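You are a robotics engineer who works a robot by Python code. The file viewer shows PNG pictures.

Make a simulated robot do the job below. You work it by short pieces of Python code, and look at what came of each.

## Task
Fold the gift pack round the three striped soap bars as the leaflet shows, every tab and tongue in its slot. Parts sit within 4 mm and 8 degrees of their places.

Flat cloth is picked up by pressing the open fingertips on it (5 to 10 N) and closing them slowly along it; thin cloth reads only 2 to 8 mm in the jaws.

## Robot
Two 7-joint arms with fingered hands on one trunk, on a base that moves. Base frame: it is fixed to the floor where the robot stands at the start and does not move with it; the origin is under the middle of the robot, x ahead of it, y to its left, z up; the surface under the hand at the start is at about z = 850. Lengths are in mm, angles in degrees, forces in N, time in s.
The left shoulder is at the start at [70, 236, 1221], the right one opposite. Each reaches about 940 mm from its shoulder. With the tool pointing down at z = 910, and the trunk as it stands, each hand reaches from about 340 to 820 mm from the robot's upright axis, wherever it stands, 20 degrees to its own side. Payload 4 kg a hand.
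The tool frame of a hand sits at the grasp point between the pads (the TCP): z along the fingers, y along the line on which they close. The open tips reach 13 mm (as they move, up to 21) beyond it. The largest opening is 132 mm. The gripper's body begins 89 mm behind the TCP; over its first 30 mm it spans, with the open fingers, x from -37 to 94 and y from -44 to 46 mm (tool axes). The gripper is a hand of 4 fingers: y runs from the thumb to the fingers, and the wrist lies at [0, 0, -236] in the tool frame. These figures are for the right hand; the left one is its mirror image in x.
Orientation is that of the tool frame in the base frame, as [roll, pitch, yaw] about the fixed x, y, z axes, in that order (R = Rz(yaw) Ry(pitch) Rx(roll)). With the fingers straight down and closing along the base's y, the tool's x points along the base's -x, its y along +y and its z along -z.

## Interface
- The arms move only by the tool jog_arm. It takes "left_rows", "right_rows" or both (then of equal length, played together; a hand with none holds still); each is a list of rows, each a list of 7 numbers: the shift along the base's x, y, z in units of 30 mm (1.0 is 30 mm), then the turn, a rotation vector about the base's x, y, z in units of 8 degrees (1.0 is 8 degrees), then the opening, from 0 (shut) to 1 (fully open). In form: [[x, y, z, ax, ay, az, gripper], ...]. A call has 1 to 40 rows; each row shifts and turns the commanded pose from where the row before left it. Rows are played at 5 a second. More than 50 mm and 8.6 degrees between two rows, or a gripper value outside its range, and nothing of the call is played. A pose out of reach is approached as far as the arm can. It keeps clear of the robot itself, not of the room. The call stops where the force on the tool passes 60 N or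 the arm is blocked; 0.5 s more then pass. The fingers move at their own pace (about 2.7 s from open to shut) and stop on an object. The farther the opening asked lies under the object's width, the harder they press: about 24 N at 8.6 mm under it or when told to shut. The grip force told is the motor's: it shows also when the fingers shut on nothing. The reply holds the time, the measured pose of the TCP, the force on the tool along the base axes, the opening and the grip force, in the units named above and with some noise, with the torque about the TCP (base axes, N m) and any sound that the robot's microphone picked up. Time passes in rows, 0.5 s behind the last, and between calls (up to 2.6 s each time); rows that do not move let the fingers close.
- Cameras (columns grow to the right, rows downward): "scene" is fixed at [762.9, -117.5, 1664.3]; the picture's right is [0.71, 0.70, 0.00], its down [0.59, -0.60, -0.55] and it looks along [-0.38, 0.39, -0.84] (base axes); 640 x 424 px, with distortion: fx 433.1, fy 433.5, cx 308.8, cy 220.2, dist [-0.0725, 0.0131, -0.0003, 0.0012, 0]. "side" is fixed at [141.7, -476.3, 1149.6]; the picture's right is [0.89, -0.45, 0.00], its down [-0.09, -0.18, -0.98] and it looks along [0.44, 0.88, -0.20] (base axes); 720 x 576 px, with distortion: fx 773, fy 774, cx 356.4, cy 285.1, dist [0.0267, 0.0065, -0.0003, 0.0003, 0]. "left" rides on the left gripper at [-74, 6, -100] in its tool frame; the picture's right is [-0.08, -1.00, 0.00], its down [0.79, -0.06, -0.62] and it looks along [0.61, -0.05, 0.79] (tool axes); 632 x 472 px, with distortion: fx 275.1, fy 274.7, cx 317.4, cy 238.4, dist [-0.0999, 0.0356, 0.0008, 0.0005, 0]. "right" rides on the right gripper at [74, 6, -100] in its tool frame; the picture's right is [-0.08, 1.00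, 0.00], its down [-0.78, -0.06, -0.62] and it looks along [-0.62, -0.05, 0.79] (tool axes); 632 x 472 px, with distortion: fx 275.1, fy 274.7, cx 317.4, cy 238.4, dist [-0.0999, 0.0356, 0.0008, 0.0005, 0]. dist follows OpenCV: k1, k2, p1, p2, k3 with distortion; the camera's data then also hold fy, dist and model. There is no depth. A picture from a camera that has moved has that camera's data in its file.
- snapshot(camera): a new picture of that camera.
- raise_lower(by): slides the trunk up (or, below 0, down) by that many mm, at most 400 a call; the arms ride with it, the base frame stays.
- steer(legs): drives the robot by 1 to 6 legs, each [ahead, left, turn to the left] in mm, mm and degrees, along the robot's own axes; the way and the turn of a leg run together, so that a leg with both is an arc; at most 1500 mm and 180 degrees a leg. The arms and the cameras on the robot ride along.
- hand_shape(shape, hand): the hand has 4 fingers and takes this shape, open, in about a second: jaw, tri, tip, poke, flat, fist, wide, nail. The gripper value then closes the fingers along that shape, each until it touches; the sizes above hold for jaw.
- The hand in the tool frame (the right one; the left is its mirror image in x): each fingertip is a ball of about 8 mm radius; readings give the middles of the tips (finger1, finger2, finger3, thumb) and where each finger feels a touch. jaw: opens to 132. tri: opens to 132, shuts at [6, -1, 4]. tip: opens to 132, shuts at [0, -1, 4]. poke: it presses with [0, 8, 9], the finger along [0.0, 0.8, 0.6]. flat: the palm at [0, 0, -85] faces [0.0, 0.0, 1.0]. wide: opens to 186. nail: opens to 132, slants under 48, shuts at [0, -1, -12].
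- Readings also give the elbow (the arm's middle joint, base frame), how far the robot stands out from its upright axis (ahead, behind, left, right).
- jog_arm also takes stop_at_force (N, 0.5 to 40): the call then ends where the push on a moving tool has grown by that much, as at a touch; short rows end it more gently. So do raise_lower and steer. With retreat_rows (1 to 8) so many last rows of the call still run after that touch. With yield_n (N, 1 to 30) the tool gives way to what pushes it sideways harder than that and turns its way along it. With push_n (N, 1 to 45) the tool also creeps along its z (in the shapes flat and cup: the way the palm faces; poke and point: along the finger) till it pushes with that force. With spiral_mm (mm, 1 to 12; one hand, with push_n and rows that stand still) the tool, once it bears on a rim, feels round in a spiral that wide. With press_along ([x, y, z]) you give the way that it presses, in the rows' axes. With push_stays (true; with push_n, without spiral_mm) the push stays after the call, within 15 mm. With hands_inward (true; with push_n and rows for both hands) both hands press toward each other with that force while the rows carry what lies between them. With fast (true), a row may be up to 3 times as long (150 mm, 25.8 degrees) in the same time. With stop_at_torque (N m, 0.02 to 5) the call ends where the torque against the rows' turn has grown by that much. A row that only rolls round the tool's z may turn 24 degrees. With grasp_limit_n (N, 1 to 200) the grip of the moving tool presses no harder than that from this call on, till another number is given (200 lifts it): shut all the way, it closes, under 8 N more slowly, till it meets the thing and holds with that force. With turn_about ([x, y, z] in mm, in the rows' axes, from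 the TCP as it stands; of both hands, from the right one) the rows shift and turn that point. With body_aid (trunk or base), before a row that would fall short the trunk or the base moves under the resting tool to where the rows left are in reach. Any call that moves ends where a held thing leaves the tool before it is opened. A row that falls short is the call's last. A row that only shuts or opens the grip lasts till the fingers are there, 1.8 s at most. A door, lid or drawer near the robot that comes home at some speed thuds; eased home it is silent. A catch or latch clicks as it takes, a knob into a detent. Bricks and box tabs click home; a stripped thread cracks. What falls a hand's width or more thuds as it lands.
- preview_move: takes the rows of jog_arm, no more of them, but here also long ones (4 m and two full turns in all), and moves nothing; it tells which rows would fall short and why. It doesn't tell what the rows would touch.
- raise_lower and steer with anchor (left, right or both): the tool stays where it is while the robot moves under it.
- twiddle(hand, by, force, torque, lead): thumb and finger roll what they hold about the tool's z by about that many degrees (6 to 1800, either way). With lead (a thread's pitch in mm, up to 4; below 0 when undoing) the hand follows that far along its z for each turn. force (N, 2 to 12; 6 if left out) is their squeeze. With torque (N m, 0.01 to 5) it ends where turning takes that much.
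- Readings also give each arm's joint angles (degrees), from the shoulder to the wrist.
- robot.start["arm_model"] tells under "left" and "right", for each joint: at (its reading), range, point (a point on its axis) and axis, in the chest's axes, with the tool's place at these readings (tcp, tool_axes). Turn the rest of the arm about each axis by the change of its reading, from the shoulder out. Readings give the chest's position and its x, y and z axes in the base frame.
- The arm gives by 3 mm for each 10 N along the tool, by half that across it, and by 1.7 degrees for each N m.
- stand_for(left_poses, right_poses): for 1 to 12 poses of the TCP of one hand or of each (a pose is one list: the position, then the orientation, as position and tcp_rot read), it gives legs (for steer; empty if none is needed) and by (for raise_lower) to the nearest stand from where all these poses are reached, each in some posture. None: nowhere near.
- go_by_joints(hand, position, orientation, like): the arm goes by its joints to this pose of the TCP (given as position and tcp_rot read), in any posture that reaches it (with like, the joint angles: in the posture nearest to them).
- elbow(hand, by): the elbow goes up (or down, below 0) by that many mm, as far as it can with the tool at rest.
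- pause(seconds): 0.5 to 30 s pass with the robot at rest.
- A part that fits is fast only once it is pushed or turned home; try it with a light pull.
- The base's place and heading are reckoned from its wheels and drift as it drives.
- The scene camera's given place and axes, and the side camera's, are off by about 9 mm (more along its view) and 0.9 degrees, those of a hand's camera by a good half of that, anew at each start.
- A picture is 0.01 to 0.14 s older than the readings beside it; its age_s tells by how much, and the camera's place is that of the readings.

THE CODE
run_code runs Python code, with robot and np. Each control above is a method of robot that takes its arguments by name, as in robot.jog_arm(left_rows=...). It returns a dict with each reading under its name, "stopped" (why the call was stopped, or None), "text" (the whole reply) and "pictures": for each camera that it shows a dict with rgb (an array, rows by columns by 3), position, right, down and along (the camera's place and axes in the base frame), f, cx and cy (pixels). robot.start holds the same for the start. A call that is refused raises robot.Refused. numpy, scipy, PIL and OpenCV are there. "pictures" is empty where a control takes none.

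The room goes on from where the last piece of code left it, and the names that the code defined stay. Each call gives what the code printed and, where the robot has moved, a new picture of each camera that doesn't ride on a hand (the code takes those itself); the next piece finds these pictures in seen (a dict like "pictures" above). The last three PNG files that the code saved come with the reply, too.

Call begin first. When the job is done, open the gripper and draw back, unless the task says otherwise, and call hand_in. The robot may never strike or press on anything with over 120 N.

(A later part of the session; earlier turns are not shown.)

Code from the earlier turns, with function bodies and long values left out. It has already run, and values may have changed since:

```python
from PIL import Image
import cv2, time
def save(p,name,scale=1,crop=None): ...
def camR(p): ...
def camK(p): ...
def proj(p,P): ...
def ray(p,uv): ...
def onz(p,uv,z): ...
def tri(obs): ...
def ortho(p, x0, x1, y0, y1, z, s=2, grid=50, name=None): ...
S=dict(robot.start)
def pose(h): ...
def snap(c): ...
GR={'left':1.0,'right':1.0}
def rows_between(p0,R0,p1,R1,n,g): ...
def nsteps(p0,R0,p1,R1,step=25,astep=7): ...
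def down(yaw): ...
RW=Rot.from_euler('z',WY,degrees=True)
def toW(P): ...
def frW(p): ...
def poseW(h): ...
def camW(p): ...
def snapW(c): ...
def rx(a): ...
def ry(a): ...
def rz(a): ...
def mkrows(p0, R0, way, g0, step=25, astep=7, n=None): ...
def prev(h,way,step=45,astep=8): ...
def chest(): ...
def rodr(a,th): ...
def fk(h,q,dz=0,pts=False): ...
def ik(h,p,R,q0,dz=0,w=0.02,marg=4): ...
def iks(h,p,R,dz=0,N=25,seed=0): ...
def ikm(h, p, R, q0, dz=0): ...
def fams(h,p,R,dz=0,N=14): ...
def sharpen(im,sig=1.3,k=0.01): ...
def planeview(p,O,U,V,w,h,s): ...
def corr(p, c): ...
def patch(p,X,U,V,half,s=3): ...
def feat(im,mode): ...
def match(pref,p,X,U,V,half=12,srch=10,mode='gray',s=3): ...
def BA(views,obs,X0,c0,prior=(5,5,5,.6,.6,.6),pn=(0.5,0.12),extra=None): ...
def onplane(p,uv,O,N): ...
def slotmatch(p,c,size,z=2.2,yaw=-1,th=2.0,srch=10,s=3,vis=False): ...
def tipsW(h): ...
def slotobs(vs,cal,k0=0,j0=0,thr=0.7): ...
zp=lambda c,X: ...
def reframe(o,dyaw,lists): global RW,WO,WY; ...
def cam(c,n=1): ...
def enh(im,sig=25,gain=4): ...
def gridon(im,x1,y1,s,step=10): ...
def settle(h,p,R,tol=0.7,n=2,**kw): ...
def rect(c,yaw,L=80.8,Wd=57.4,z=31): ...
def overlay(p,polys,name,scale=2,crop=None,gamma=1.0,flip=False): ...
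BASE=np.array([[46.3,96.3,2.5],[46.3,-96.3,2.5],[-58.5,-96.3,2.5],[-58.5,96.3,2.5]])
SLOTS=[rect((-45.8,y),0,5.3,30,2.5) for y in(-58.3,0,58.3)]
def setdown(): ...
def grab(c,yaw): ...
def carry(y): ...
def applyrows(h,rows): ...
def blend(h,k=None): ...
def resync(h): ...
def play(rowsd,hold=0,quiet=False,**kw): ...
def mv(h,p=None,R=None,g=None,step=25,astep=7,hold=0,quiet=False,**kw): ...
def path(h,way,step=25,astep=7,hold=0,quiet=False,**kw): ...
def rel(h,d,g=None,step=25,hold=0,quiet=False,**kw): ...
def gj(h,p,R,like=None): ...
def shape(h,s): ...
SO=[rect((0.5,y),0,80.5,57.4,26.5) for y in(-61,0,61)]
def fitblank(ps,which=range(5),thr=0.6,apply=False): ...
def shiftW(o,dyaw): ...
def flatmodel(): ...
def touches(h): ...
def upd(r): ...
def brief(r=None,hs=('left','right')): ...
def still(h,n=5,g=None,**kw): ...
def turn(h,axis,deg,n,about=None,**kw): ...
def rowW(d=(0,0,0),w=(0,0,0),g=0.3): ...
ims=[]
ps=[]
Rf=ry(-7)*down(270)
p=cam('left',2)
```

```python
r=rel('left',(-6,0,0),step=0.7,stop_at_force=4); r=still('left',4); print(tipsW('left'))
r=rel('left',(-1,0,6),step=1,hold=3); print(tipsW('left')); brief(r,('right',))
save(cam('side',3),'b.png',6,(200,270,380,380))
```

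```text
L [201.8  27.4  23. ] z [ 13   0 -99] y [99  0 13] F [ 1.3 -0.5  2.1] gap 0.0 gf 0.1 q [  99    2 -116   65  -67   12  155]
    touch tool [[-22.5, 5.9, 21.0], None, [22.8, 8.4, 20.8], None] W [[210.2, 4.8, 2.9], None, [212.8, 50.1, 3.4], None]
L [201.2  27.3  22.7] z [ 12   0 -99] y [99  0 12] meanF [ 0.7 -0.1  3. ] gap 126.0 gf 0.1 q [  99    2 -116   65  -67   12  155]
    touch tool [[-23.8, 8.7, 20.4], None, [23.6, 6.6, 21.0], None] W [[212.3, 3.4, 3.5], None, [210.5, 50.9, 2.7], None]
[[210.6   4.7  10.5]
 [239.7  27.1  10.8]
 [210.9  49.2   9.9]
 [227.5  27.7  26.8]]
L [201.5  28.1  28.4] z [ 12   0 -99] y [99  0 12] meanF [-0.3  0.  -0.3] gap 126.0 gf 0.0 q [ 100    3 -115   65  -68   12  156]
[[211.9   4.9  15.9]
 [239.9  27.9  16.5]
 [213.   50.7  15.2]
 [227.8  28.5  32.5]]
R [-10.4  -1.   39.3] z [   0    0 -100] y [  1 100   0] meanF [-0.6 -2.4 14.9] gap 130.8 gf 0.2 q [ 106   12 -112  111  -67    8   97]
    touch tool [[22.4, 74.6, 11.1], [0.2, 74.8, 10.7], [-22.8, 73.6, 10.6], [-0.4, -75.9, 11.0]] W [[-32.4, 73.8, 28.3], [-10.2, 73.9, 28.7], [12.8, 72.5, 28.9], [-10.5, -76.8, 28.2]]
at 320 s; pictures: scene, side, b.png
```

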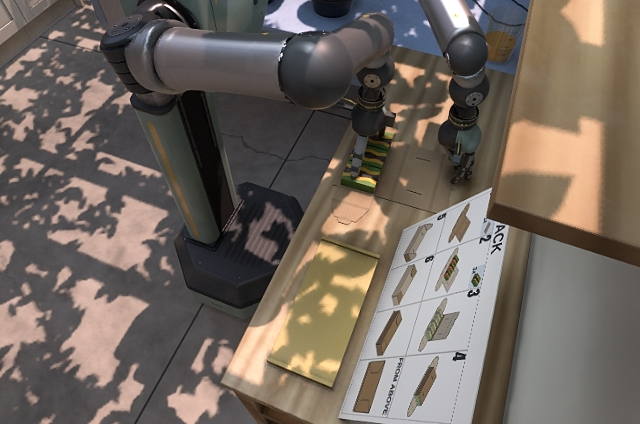

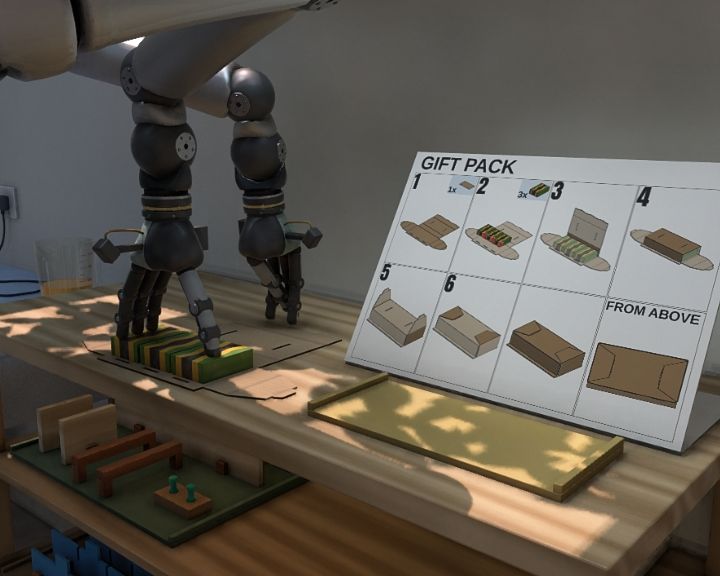

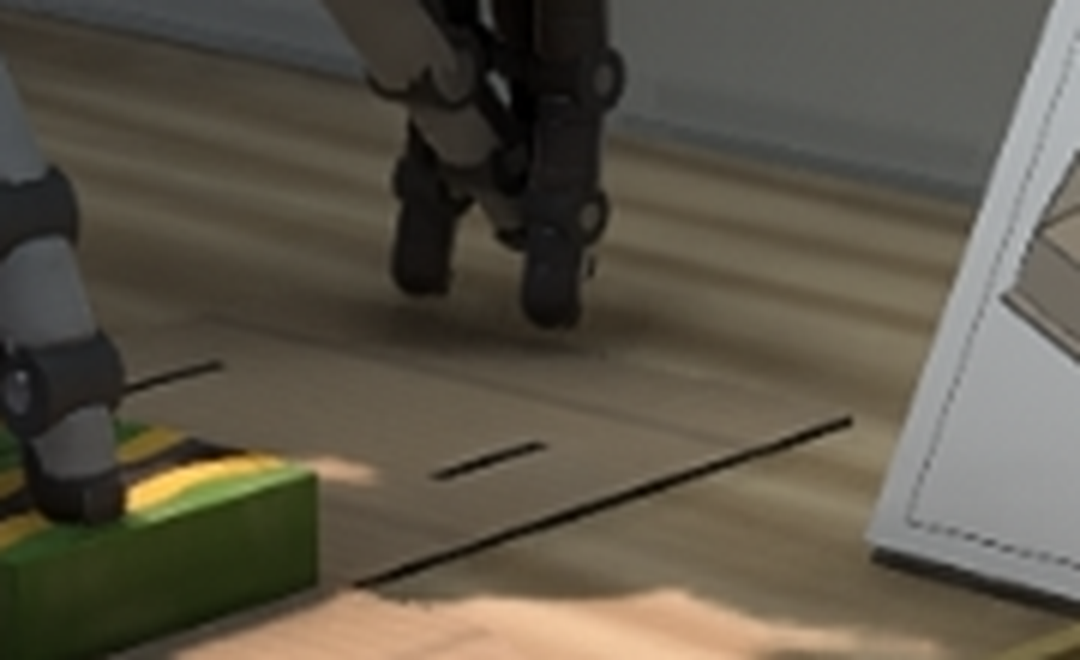

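```python
rel('left',(0,10,45),quiet=True)
Rt=ry(7)*down(90)
prev('left',[((170,60,80),down(180),None),((197,29,40),Rt,None)])
path('left',[((180,60,85),down(180),None),((190,40,70),down(90),None)])
shape('left','nail'); still('left',10,g=0.34,quiet=True)
mv('left',(197,29,25),Rt,hold=2); print(S['left_fingertips'],tipsW('left'))
```

```text
PREVIEW 24 rows: every row is in reach
left fingertips at the last pose, as now bent (base frame): [[525.0, 588.0, 878.0], [508.0, 556.0, 880.0], [543.0, 546.0, 878.0], [520.0, 561.0, 895.0]]
L [190.5  39.5  68.9] z [   0    0 -100] y [-100    0    0] F [-0.3  0.  -0.3] gap 126.0 gf 0.0 q [ 110   -1 -129   65  -61   34  -21]
L [196.7  27.7  25.7] z [-13   0 -99] y [-99   0  13] meanF [ 0.3  0.4 -0.2] gap 43.3 gf 0.1 q [ 100  -11 -137   44  -64   47  -30]
[[-23.8, 103.8, -12.6], [0.0, 30.0, -11.2], [22.9, 102.4, -11.8], [0.1, -32.0, -13.2]] [[ 95.3  51.6  51.2]
 [168.4  27.7  40.6]
 [ 96.6   4.9  50.2]
 [230.1  27.6  34.8]]
at 334 s; pictures: scene, side
```

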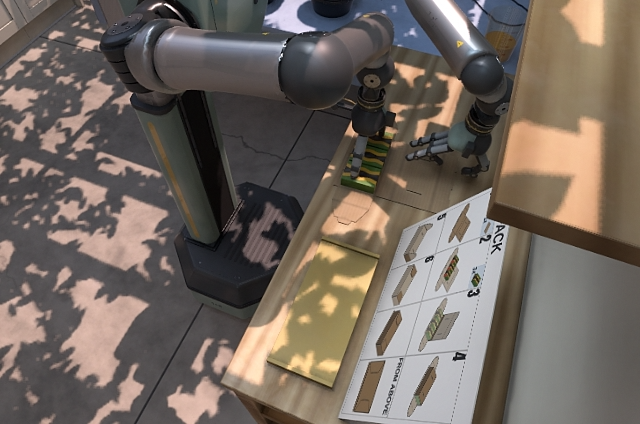

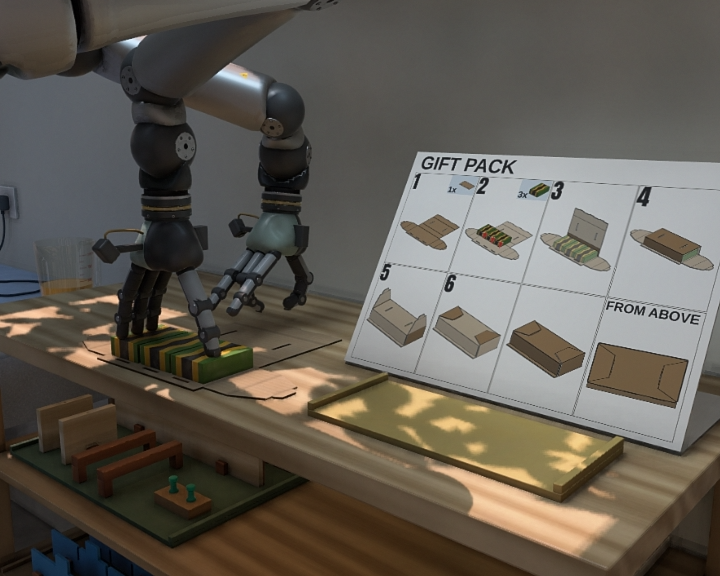

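```python
mv('left',(193,29,7),Rt,step=6,quiet=True)
r=rel('left',(0,0,-10),step=1.2,stop_at_force=1.5)
r=still('left',6,push_n=3); print(tipsW('left'))
for i in range(4):
    r=play({'left':[rowW((-0.8,0,0),g=0.34)]*4},hold=3,push_n=3); print(tipsW('left')[3])
    if RW.inv().apply(r['left_mean force'])[0]>4.5: break
p=cam('left',2); overlay(p,list(tipsW('left')),'a.png',4,(130,100,470,320),gamma=0.7)
save(cam('side',3),'b.png',6,(200,270,380,380))
```

```text
L [193.8  29.8   0.1] z [-12   0 -99] y [-99   0  12] F [ 0.7 -0.3  0.8] gap 43.3 gf 0.1 q [  98  -10 -137   44  -62   45  -29]
    touch tool [None, None, None, [-0.2, -33.8, -3.6]] W [None, None, None, [227.8, 29.9, -0.5]]
STOPPED stopped in row 8 (left hand): the force on the tool changed by as much as was asked; the commanded pose now li
L [194.   29.7  -0.3] z [-12   0 -99] y [-99   0  12] meanF [-0.7  0.5  2.4] gap 43.5 gf 0.0 q [  98  -10 -136   44  -62   45  -29]
    touch tool [None, None, None, [0.1, -33.3, -3.9]] W [None, None, None, [227.5, 29.5, -0.5]]
[[ 92.6  53.8  24.8]
 [165.6  29.8  14.5]
 [ 93.7   7.1  23.9]
 [227.4  29.5   8.9]]
L [190.5  28.5   0.8] z [-12   0 -99] y [-99   0  12] meanF [0.7 0.3 2.8] gap 47.3 gf 0.0 q [  98  -10 -135   46  -63   43  -29]
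    touch tool [None, None, None, [-0.1, -34.5, -3.1]] W [None, None, None, [225.1, 28.4, -0.3]]
[224.4  28.1   8.4]
L [187.9  28.6   1.4] z [-12   0 -99] y [-99   0  12] meanF [1.  0.2 3.2] gap 47.4 gf 0.1 q [  99   -9 -134   47  -63   42  -28]
    touch tool [None, None, None, [-0.3, -32.7, -2.3]] W [None, None, None, [220.6, 28.9, -0.3]]
[221.4  29.    8.1]
L [186.   29.6   1.6] z [-12   0 -99] y [-99   0  12] meanF [ 1.4 -0.5  2.5] gap 47.4 gf 0.0 q [  99   -8 -134   48  -63   41  -28]
    touch tool [None, None, None, [0.0, -31.3, -2.5]] W [None, None, None, [217.4, 29.4, 0.3]]
[220.2  30.1   8. ]
L [184.4  30.    1.7] z [-12   0 -99] y [-99   0  12] meanF [ 5.5 -1.2  2.8] gap 47.6 gf 0.1 q [  99   -8 -133   50  -63   40  -28]
    touch tool [None, None, None, [2.5, -29.5, -2.0]] W [None, None, None, [214.0, 27.5, 0.1]]
[219.7  30.    8.5]
at 346 s; pictures: scene, side, a.png, b.png
```

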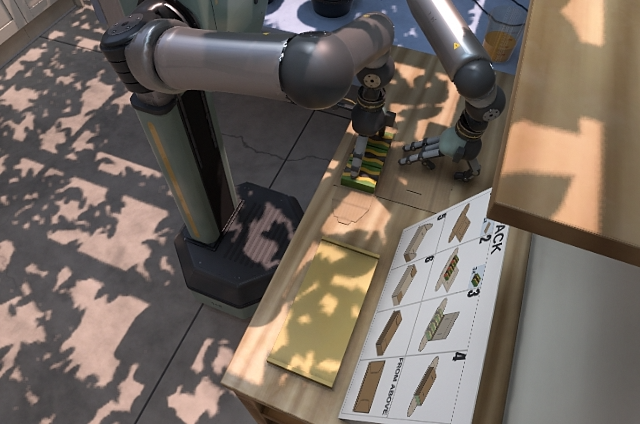

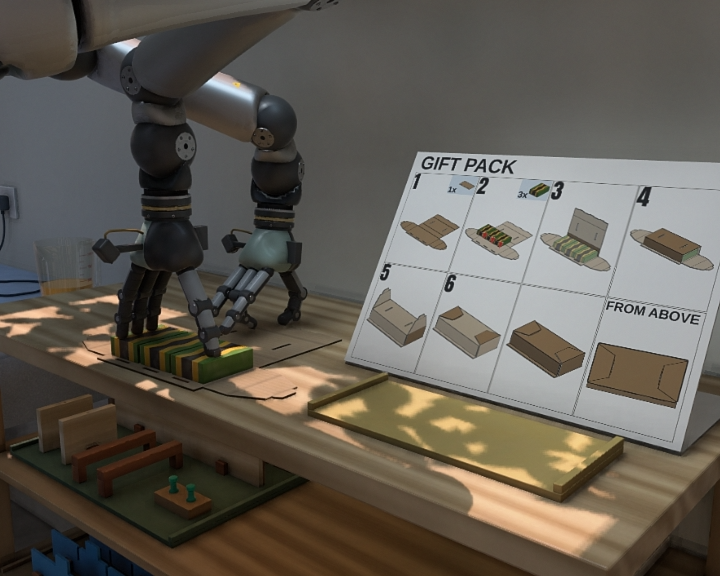

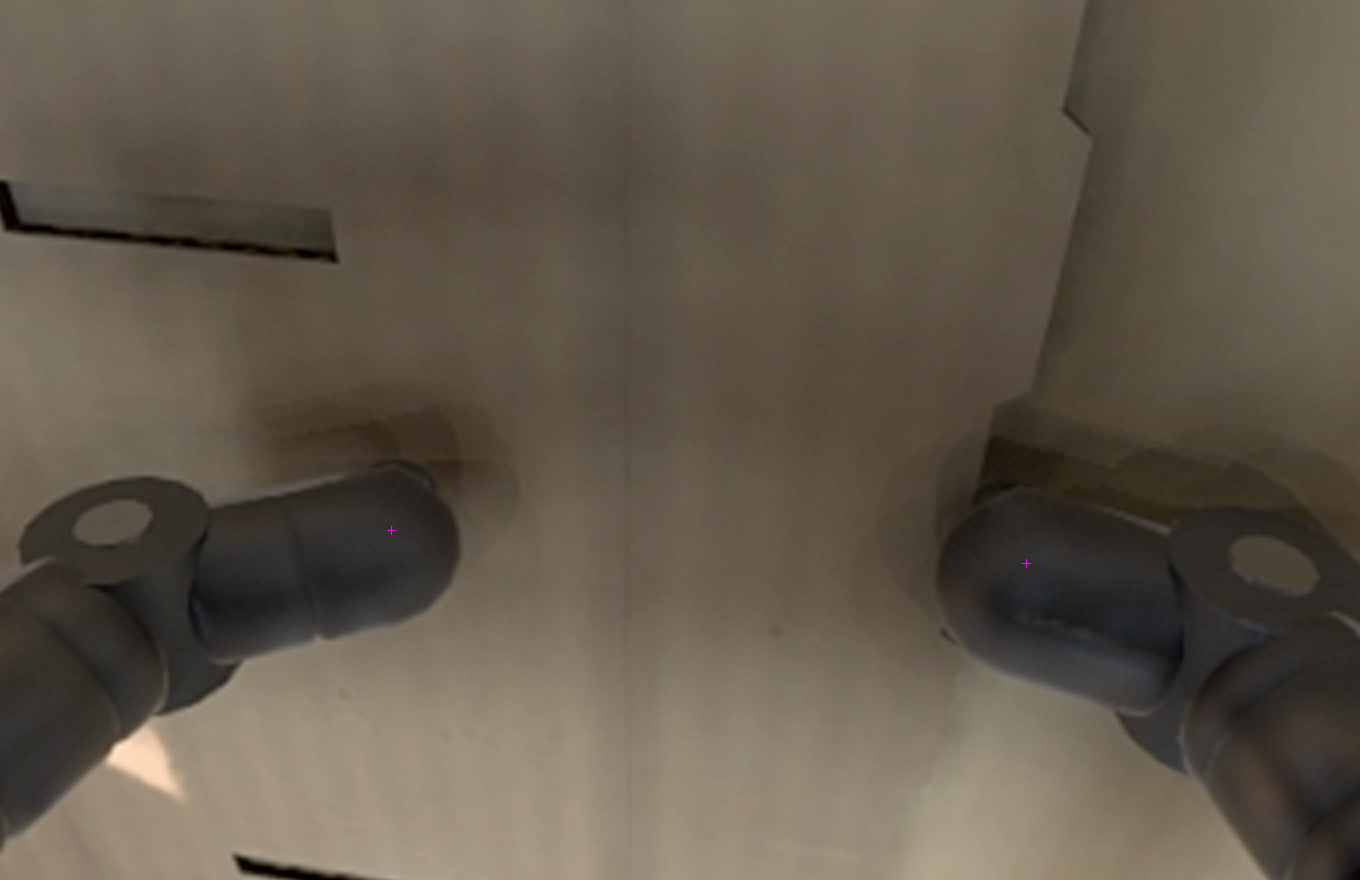

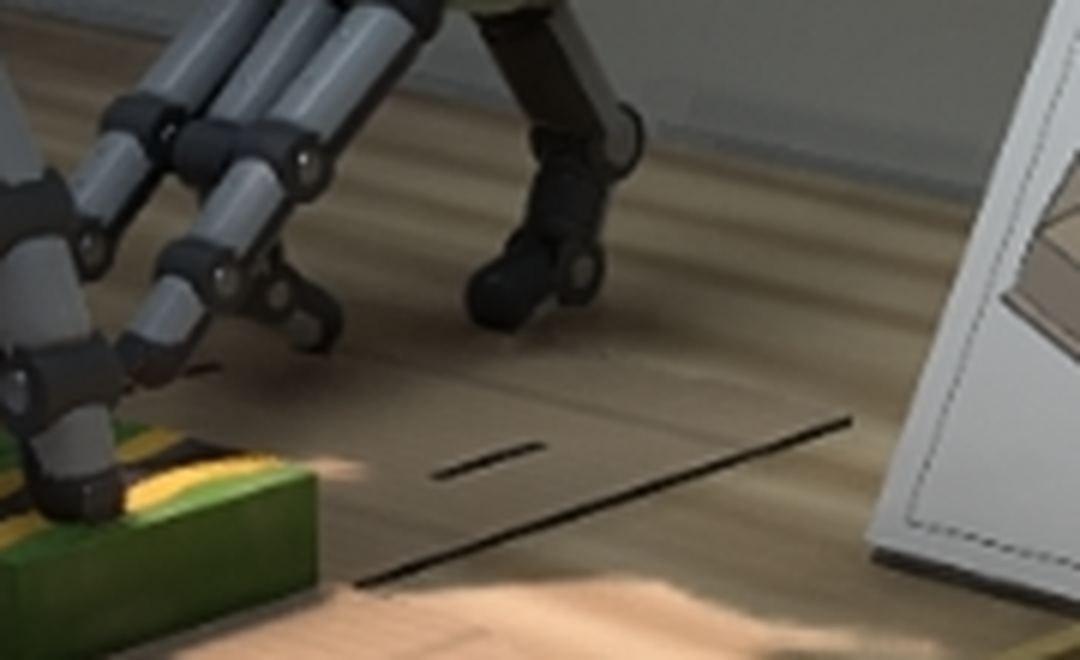

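```python
def FW(h): 
    r=S['_last']; return RW.inv().apply(r.get(h+'_mean force',S[h+'_force']))
def jog(h,d,n=4,w=(0,0,0),hold=3,g=None,**kw):
    return play({h:[rowW(np.array(d)/n,np.array(w)/n,GR[h] if g is None else g) for _ in range(n)]},hold=hold,**kw)
for d in [(0,0,3),(-0.3,0,3),(-0.5,0,4)]:
    r=jog('left',d)
    if FW('left')[0]<1: break
brief(r,('right',))
save(cam('side',3),'b.png',6,(200,270,380,380))
```

```text
L [184.5  29.1   4.9] z [-12   0 -99] y [-99   0  12] meanF [7.3 0.3 0.2] gap 47.4 gf 0.0 q [  99   -7 -130   49  -66   39  -30]
    touch tool [None, None, None, [1.8, -28.0, -1.2]] W [None, None, None, [212.4, 27.3, 2.8]]
L [183.4  32.2   8.3] z [-12   0 -99] y [-99   0  12] meanF [ 8.2 -0.6  0.3] gap 47.4 gf 0.0 q [  99   -7 -130   50  -66   39  -29]
    touch tool [None, None, None, [2.2, -27.3, -0.7]] W [None, None, None, [210.6, 29.9, 5.8]]
L [184.8  30.9  12.2] z [-12   0 -99] y [-99   0  12] meanF [8.6 0.1 0.2] gap 47.3 gf 0.1 q [ 100   -7 -130   50  -66   39  -30]
    touch tool [None, None, None, [2.6, -26.9, -1.0]] W [None, None, None, [211.6, 28.2, 10.1]]
R [-10.5   0.7  38.5] z [   0    0 -100] y [  0 100   0] meanF [-1.6 -0.3 15.8] gap 131.8 gf 0.2 q [ 106   12 -112  111  -67    8   97]
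    touch tool [[22.8, 73.7, 11.1], [-0.5, 74.5, 10.7], [-22.9, 73.5, 12.9], [-0.3, -75.8, 10.7]] W [[-33.4, 74.4, 27.6], [-10.1, 75.2, 28.1], [12.4, 74.3, 25.9], [-10.1, -75.1, 27.5]]
at 351 s; pictures: scene, side, b.png
```

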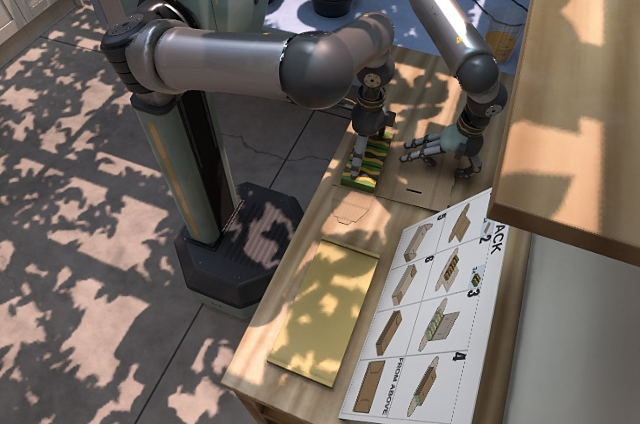

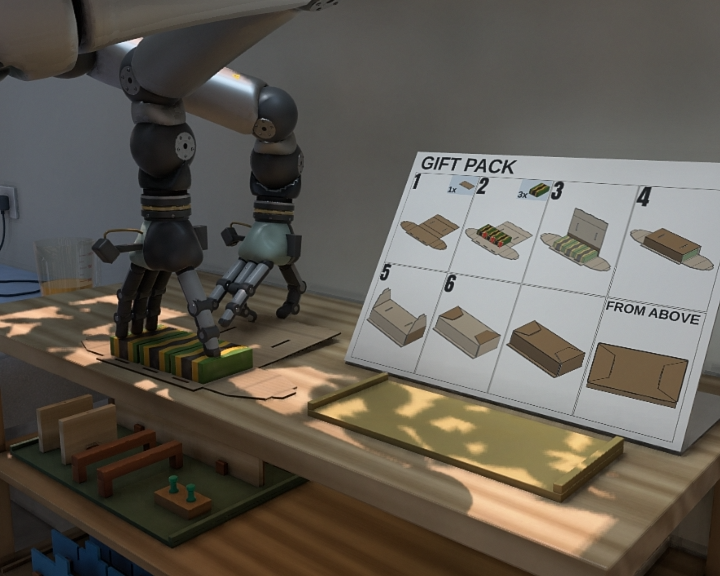

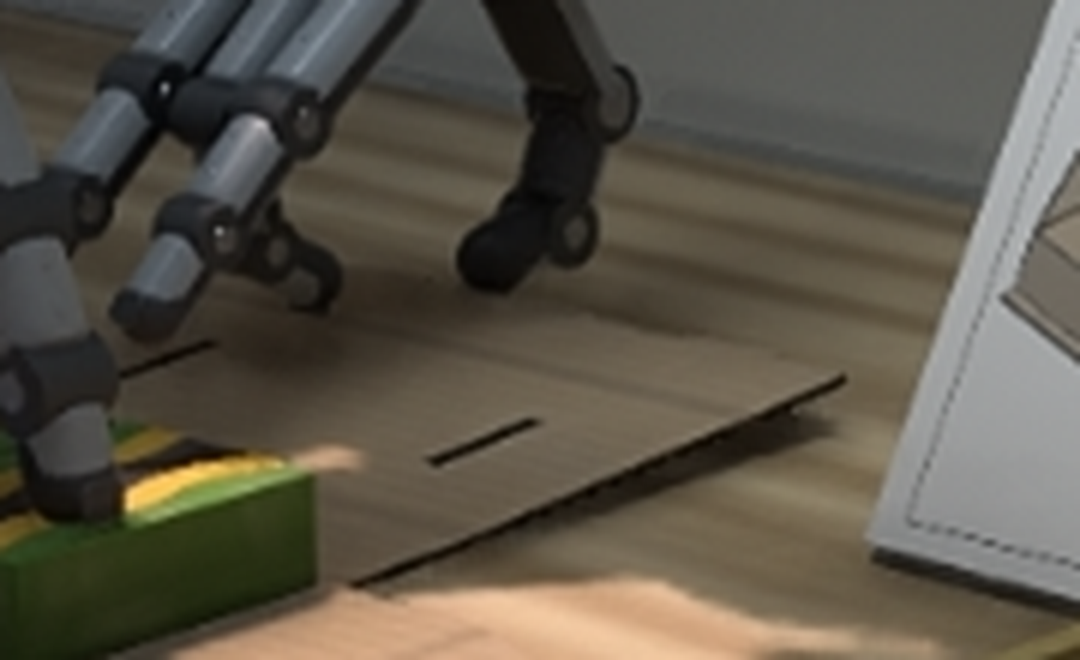

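```python
th=3.5; Rr=166.0
def arcstep(dth,Ft=5.0):
    global th,Rr
    F=FW('left'); er=np.array([np.cos(np.radians(th)),0,np.sin(np.radians(th))]); et=np.array([-er[2],0,er[0]])
    dr=np.clip((F@er-Ft)*0.25,-1.0,0.7)
    p0=Rr*er; th+=dth; Rr+=dr; p1=Rr*np.array([np.cos(np.radians(th)),0,np.sin(np.radians(th))])
    r=jog('left',p1-p0,n=4,quiet=True)
    F=FW('left'); er=p1/Rr; et=np.array([-er[2],0,er[0]])
    print('th %.1f R %.1f Fr %.1f Ft %.2f'%(th,Rr,F@er,F@et),touches('left'),r['stopped'])
    return F@er
while th<21:
    if arcstep(2.5)<1.2: break
brief()
save(cam('side',3),'b.png',5,(140,220,400,400))
```

```text
th 6.0 R 166.7 Fr 7.8 Ft -0.13 [None, None, None, [210.4, 26.9, 18.6]] None
th 8.5 R 167.4 Fr 7.1 Ft -0.26 [None, None, None, [210.0, 26.1, 24.8]] None
th 11.0 R 167.9 Fr 6.3 Ft -0.56 [None, None, None, [208.4, 26.8, 31.4]] None
th 13.5 R 168.2 Fr 4.5 Ft -0.56 [None, None, None, [207.4, 25.9, 39.8]] None
th 16.0 R 168.1 Fr 5.1 Ft -0.98 [None, None, None, [204.1, 25.7, 45.3]] None
th 18.5 R 168.1 Fr 4.4 Ft -1.04 [None, None, None, [202.3, 26.2, 55.0]] None
th 21.0 R 168.0 Fr 4.9 Ft -0.57 [None, None, None, [201.2, 27.6, 61.1]] None
L [173.8  30.5  62.9] z [-12   0 -99] y [-99   0  12] meanF [4.8 0.7 1.2] gap 47.5 gf 0.0 q [ 105   -4 -126   56  -70   39  -28]
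    touch tool [None, None, None, [2.9, -27.4, -1.5]] W [None, None, None, [201.2, 27.6, 61.1]]
R [-10.2   0.7  38.2] z [   0    1 -100] y [  0 100   1] meanF [-1.6 -1.2 14.7] gap 130.4 gf 0.1 q [ 106   12 -112  111  -67    8   97]
    touch tool [[22.5, 73.9, 11.0], [0.1, 74.3, 10.8], [-23.2, 74.2, 11.1], [0.1, -76.3, 9.9]] W [[-32.6, 74.6, 27.5], [-10.2, 75.0, 27.8], [13.1, 74.9, 27.6], [-10.3, -75.6, 27.9]]
at 362 s; pictures: scene, side, b.png
```

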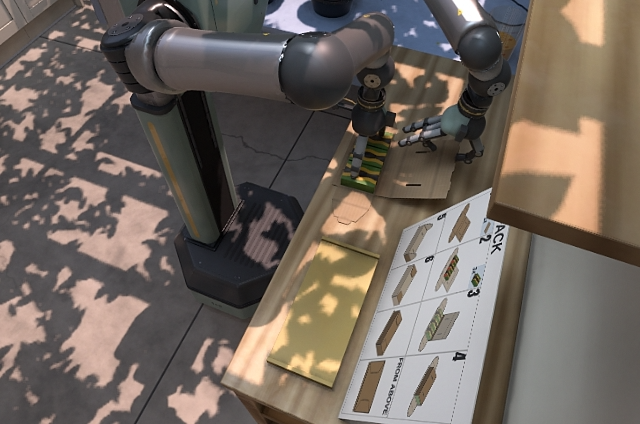

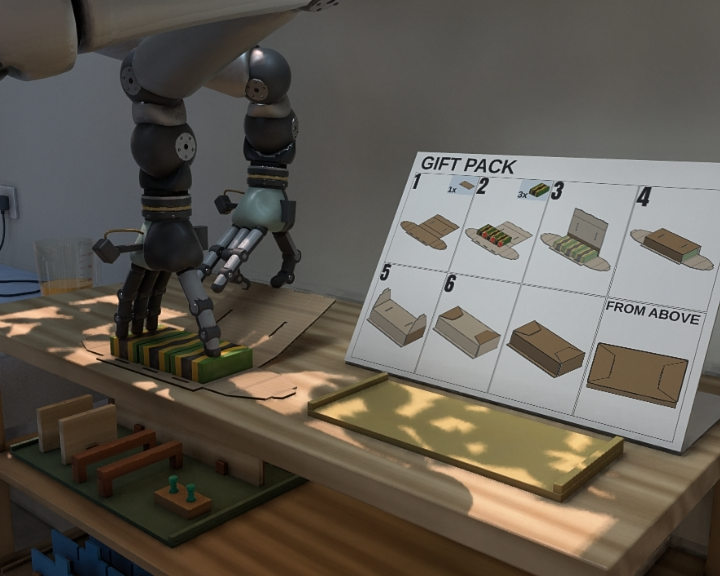

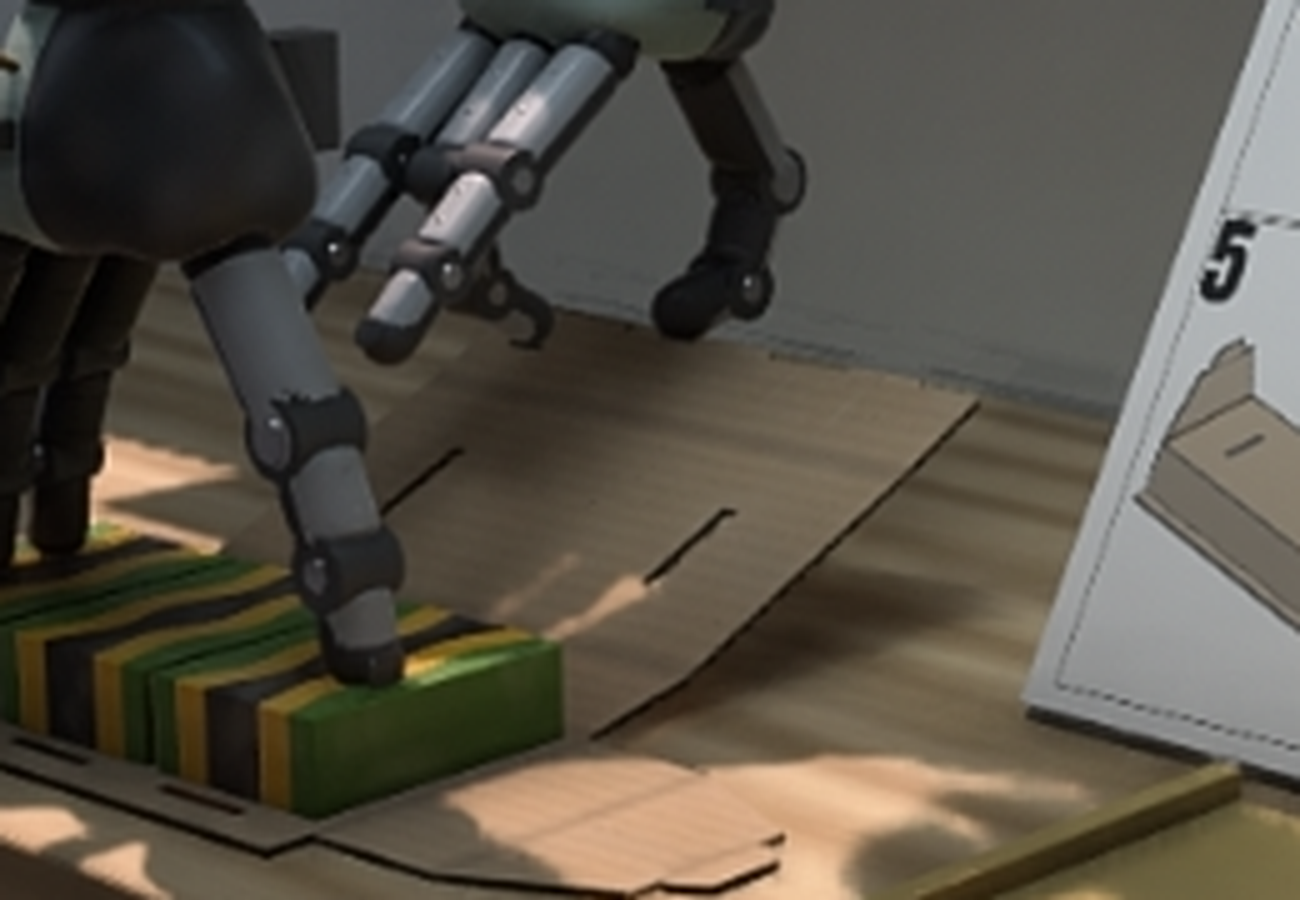

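```python
while th<37:
    if arcstep(2.0,5.5)<1.2: break
brief()
save(cam('side',3),'b.png',5,(140,200,400,400))
```

```text
th 23.0 R 167.8 Fr 4.6 Ft -0.88 [None, None, None, [196.6, 27.8, 65.6]] None
th 25.0 R 167.6 Fr 4.7 Ft -1.06 [None, None, None, [194.4, 27.2, 73.3]] None
th 27.0 R 167.4 Fr 4.0 Ft -0.76 [None, None, None, [192.1, 24.5, 74.3]] None
th 29.0 R 167.0 Fr 3.8 Ft -0.99 [None, None, None, [188.6, 25.9, 80.7]] None
th 31.0 R 166.6 Fr 4.3 Ft -0.70 [None, None, None, [184.3, 27.1, 86.4]] None
th 33.0 R 166.3 Fr -0.1 Ft 0.20 None None
L [154.8  29.3  91.9] z [-12   0 -99] y [-99   0  12] meanF [-0.2  0.   0.1] gap 43.0 gf 0.1 q [ 109   -1 -122   63  -72   37  -26]
R [-10.2   0.4  38.5] z [   1    1 -100] y [  0 100   1] meanF [ 0.2 -0.  14.8] gap 132.0 gf 0.0 q [ 106   12 -112  111  -67    8   97]
    touch tool [[22.8, 73.9, 10.9], [0.4, 74.2, 12.2], [-23.0, 73.8, 11.3], [0.4, -74.7, 11.4]] W [[-32.6, 74.4, 27.9], [-10.2, 74.6, 26.7], [13.2, 74.1, 27.7], [-10.8, -74.3, 26.7]]
at 373 s; pictures: scene, side, b.png
```

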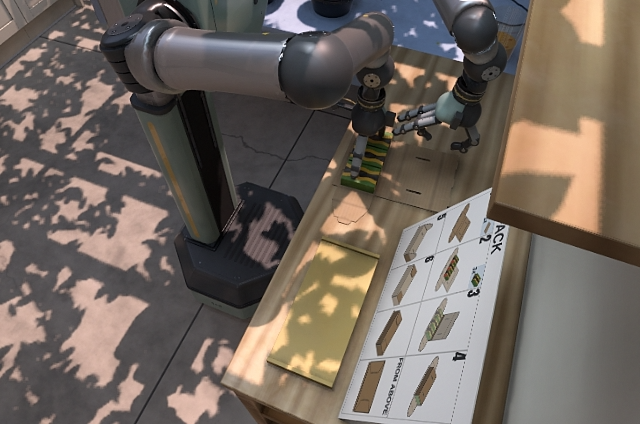

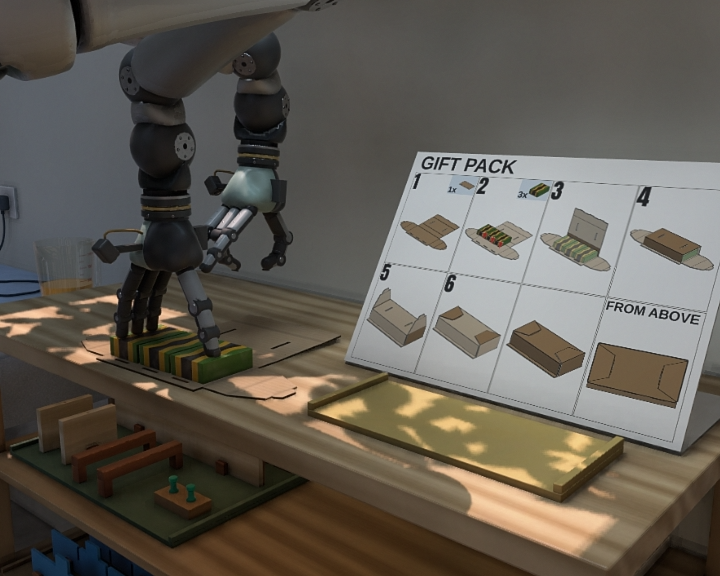

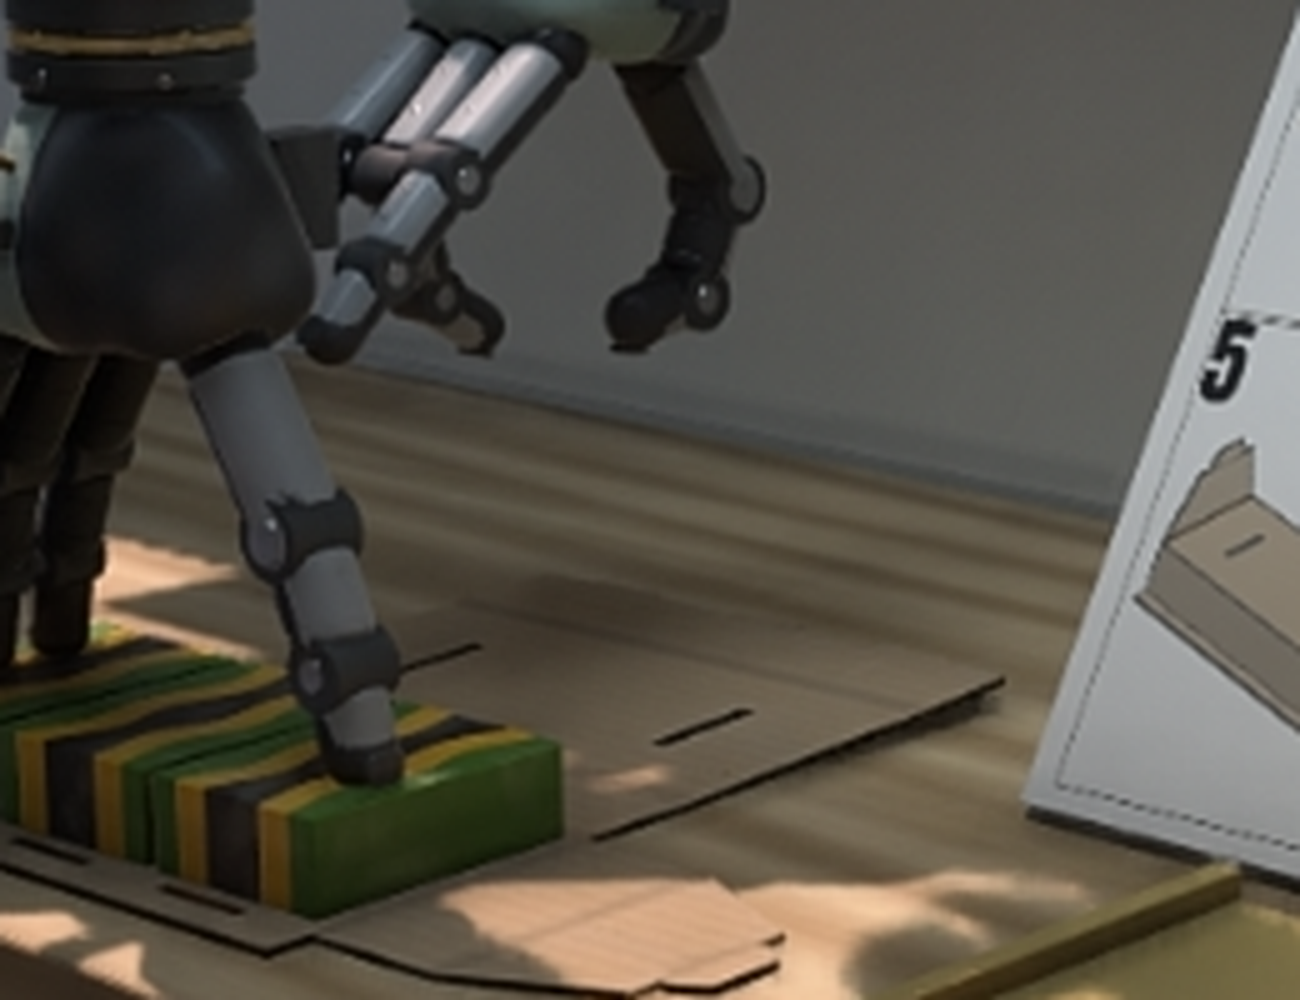

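```python
def chain(a1,a2,a3,z0=1.5):
    P=[np.array([46.3,z0])]; a=0
    for L,da in((38.2,a1),(92.5,a2),(36,a3)):
        a+=da; P.append(P[-1]+L*np.array([np.cos(np.radians(a)),np.sin(np.radians(a))]))
    return np.array(P)
def flappolys(a1,a2,a3):
    P=chain(a1,a2,a3)
    return [np.array([[P[i][0],94.3,P[i][1]],[P[i+1][0],94.3,P[i+1][1]],[P[i+1][0],-94.3,P[i+1][1]],[P[i][0],-94.3,P[i][1]]]) for i in range(3)]
def ony(p,uv,y):
    d=ray(p,uv); t=(y-p['position'][1])/d[:,1]; return p['position']+d*t[:,None]
def sidepts(pts,scale,org,y=-94.3,p=None):
    return ony(p or cam('side'),np.array(pts,float)/scale+np.array(org)-.5+.5/scale,y)
print(sidepts([(597,838),(1003,681),(268,951)],5,(140,200)))
for t in (20,30):
    print(t,ikm('right',np.array([-22,0,40.]),ry(-t)*down(0),S['right_joint angles']))
print(ikm('right',np.array([-15,-60,40.]),rx(40)*down(90),S['right_joint angles']))
```

```text
[[ 48.3 -94.3   3.4]
 [206.7 -94.3  10.1]
 [-56.5 -94.3   2.3]]
20 (array([ 114.5,    2.8, -119.1,  125.6,  -63.1,  -12.7,  117.3]), np.float64(0.001100633159252754), np.float64(18.41676923237297))
30 (array([ 117.2,   -5.8, -122.7,  129.8,  -65.3,  -22.8,  130.2]), np.float64(0.004980635727641966), np.float64(14.178550228142996))
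(array([  96.5,   54.1, -116. ,  122.3,  -34.3,    9.8,  -24.6]), np.float64(0.00125419285355689), np.float64(21.747996838228218))
at 373 s; pictures: none, as the robot has not moved
```

```python
mv('left',(170,70,110),down(90),quiet=True)
rel('right',(0,0,40),step=8,quiet=True)
mv('right',(-30,-250,110),ry(-15)*down(0),quiet=True)
shape('left','jaw')
mv('left',(15,0,120),down(180),hold=1)
def setmodel():
    global BASE,SLOTS,SO
    BASE=np.array([[46.3,96.3,3],[46.3,-96.3,3],[-58.5,-96.3,3],[-58.5,96.3,3]])
    SLOTS=[rect((-45.8,y),0,5.3,30,3) for y in(-58.3,0,58.3)]
    SO=[rect((0.5,y),0,80.5,57.4,28) for y in(-61.5,0,61.5)]
setmodel()
p=cam('left',2)
def topview(p,name='a.png',x0=-70,x1=60,y0=-150,y1=150,s=4.5):
    out=[]
    for z,polys in((3,SLOTS+[BASE]),(28,SO)):
        im=ortho(p,x0,x1,y0,y1,z,s,0); im=np.clip((im/255.)**0.7*255,0,255).astype(np.uint8)
        for P in polys: cv2.polylines(im,[np.round((np.c_[(y1-P[:,1])*s,(x1-P[:,0])*s]-.5)*16).astype(np.int32)],True,(255,0,0),1,cv2.LINE_AA,4)
        out.append(gridon(im,x1,y1,s))
    Image.fromarray(np.vstack(out)).save(name)
topview(p)
```

```text
(resync right [-1.2  1.5 -6.3] )
L [ 15.4   0.3 120.3] z [   0    0 -100] y [   0 -100    0] F [0.3 0.6 0. ] gap 131.1 gf 0.1 q [ 115    9 -108  105  -71   20   97]
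at 382 s; pictures: scene, side, a.png
```

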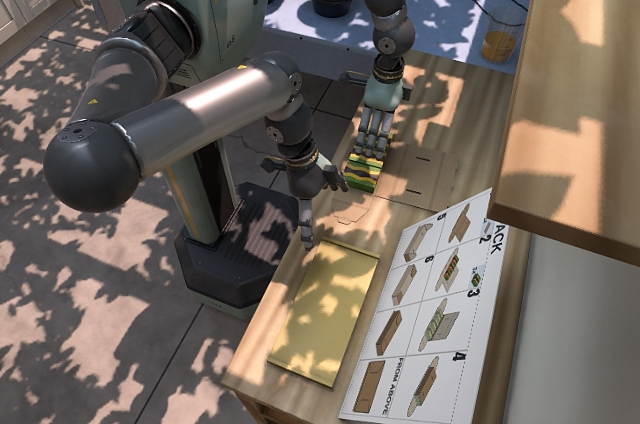

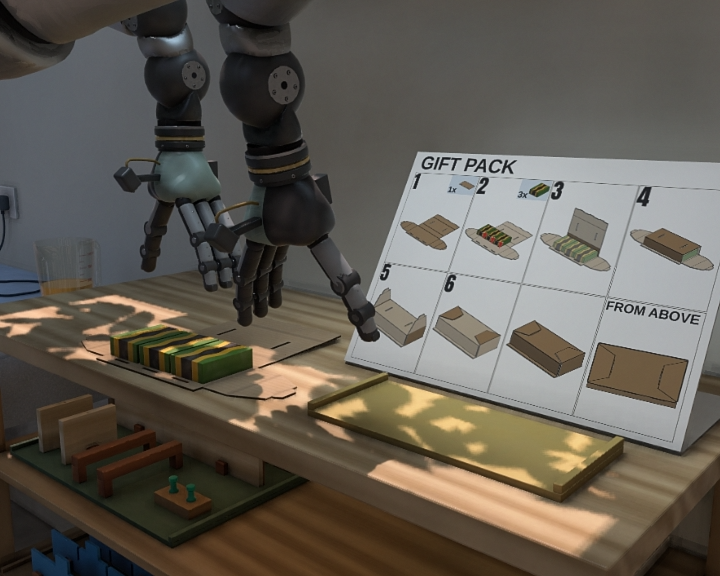

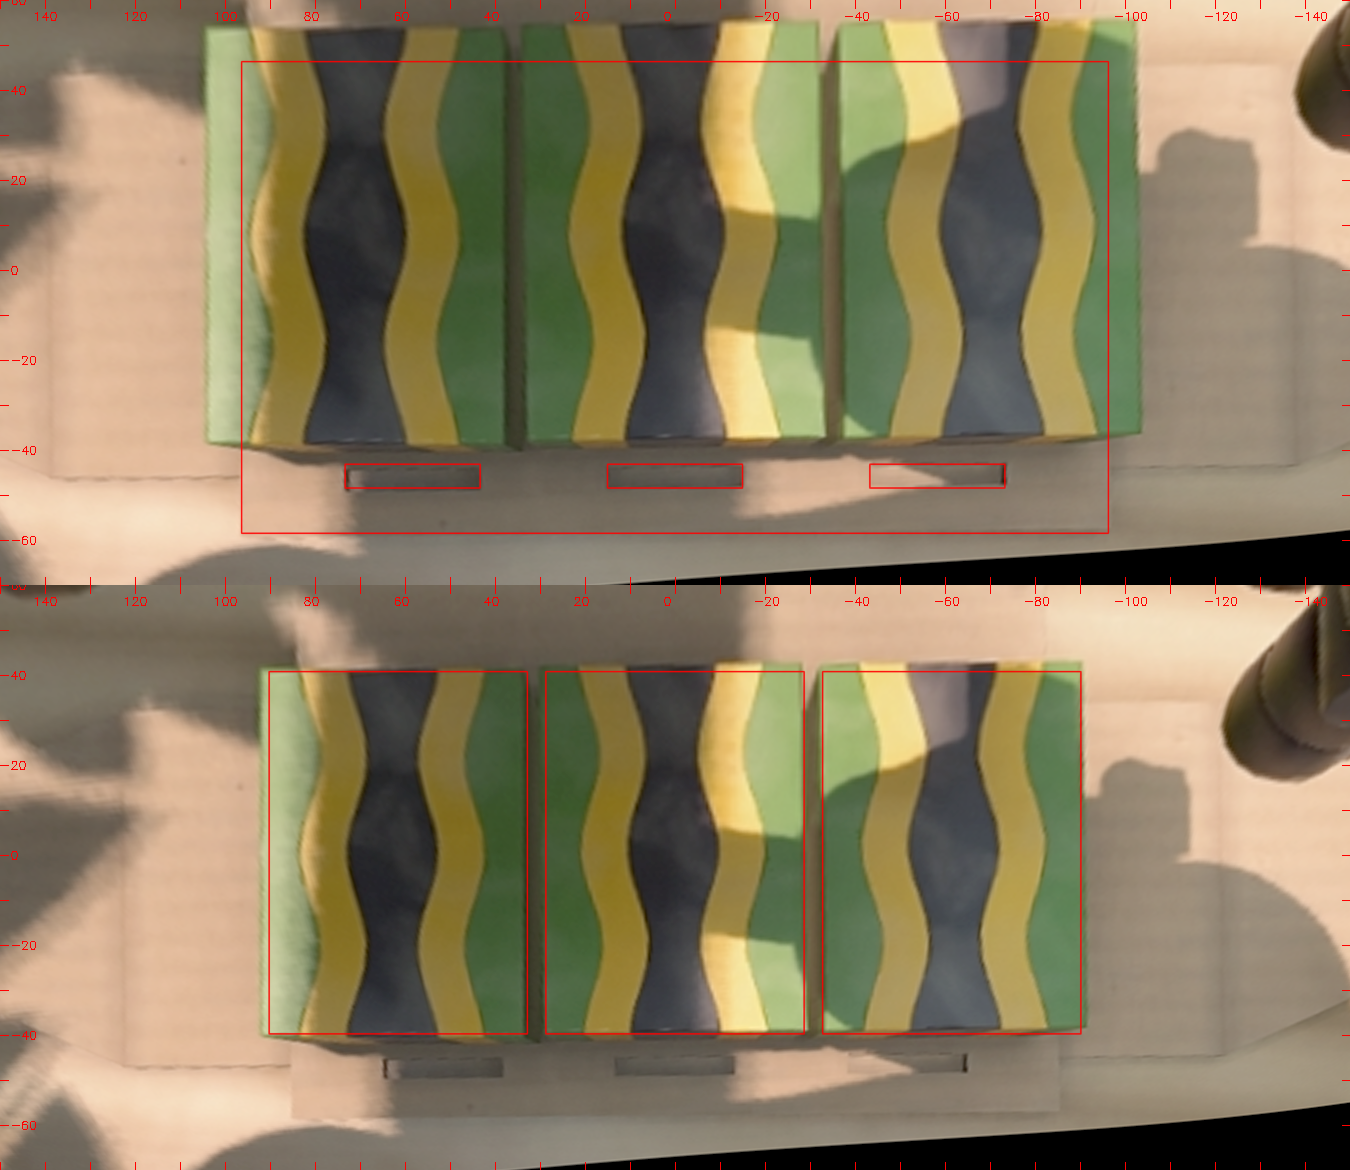

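```python
shiftW((0,0.3,0),0.5)
path('left',[((120,100,110),down(225),None),((216,24,60),Rf,None)],quiet=True)
shape('left','flat')
shape('right','tip')
Rh=ry(-28)*down(0)
prev('right',[((-20,-100,100),Rh,None),((-18,0,60),Rh,None)])
path('right',[((-20,-100,100),Rh,None),((-18,0,65),Rh,None)],quiet=True)
mv('right',(-18,0,47),Rh,step=6,stop_at_force=3,quiet=True)
r=rel('right',(0,0,-12),step=1.5,stop_at_force=2)
r=still('right',10,push_n=15,push_stays=True,press_along=[0,0,-1]); print(tipsW('right'))
mv('left',(219,23,28),Rf,step=6,quiet=True)
r=rel('left',(0,0,-12),step=1.2,stop_at_force=1.5); print(tipsW('left'))
```

```text
PREVIEW 7 rows: every row is in reach
right fingertips at the last pose, as now bent (base frame): [[291.0, 541.0, 909.0], [327.0, 528.0, 905.0], [328.0, 558.0, 930.0], [387.0, 392.0, 908.0]]
R [-16.8  -1.5  39.7] z [ 47   0 -88] y [  0 100   0] F [ 0.1 -0.7  0.4] gap 132.0 gf 0.2 q [ 113    0 -119  129  -69  -22  125]
STOPPED stopped in row 7 (right hand): the force on the tool changed by as much as was asked; the commanded pose now l
R [-16.7  -2.1  39.4] z [ 47   0 -88] y [  0 100   0] meanF [ 0.1 -1.7 14.1] gap 130.4 gf 0.0 q [ 113   -1 -119  129  -69  -23  125]
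    touch tool [None, [4.9, 81.0, 10.5], None, [4.8, -83.7, 9.7]] W [None, [-16.1, 78.9, 27.8], None, [-16.2, -85.8, 28.6]]
[[-42.5 100.9  38.3]
 [-15.9  73.4  35.6]
 [ -2.6 100.9  60.9]
 [-14.7 -79.6  36.3]]
L [218.3  24.3  21.1] z [ 12   1 -99] y [99  0 12] F [ 0.9 -0.9  1.1] gap 0.2 gf 0.0 q [  98    0 -116   58  -68   14  152]
    touch tool [[-24.9, 12.4, 23.3], None, None, None] W [[233.5, -0.5, -0.6], None, None, None]
STOPPED stopped in row 9 (left hand): the force on the tool changed by as much as was asked; the commanded pose now li
[[229.7   1.    8.2]
 [251.8  24.7   8.5]
 [228.6  46.8   8.5]
 [238.8  24.3  22.7]]
at 400 s; pictures: scene, side
```

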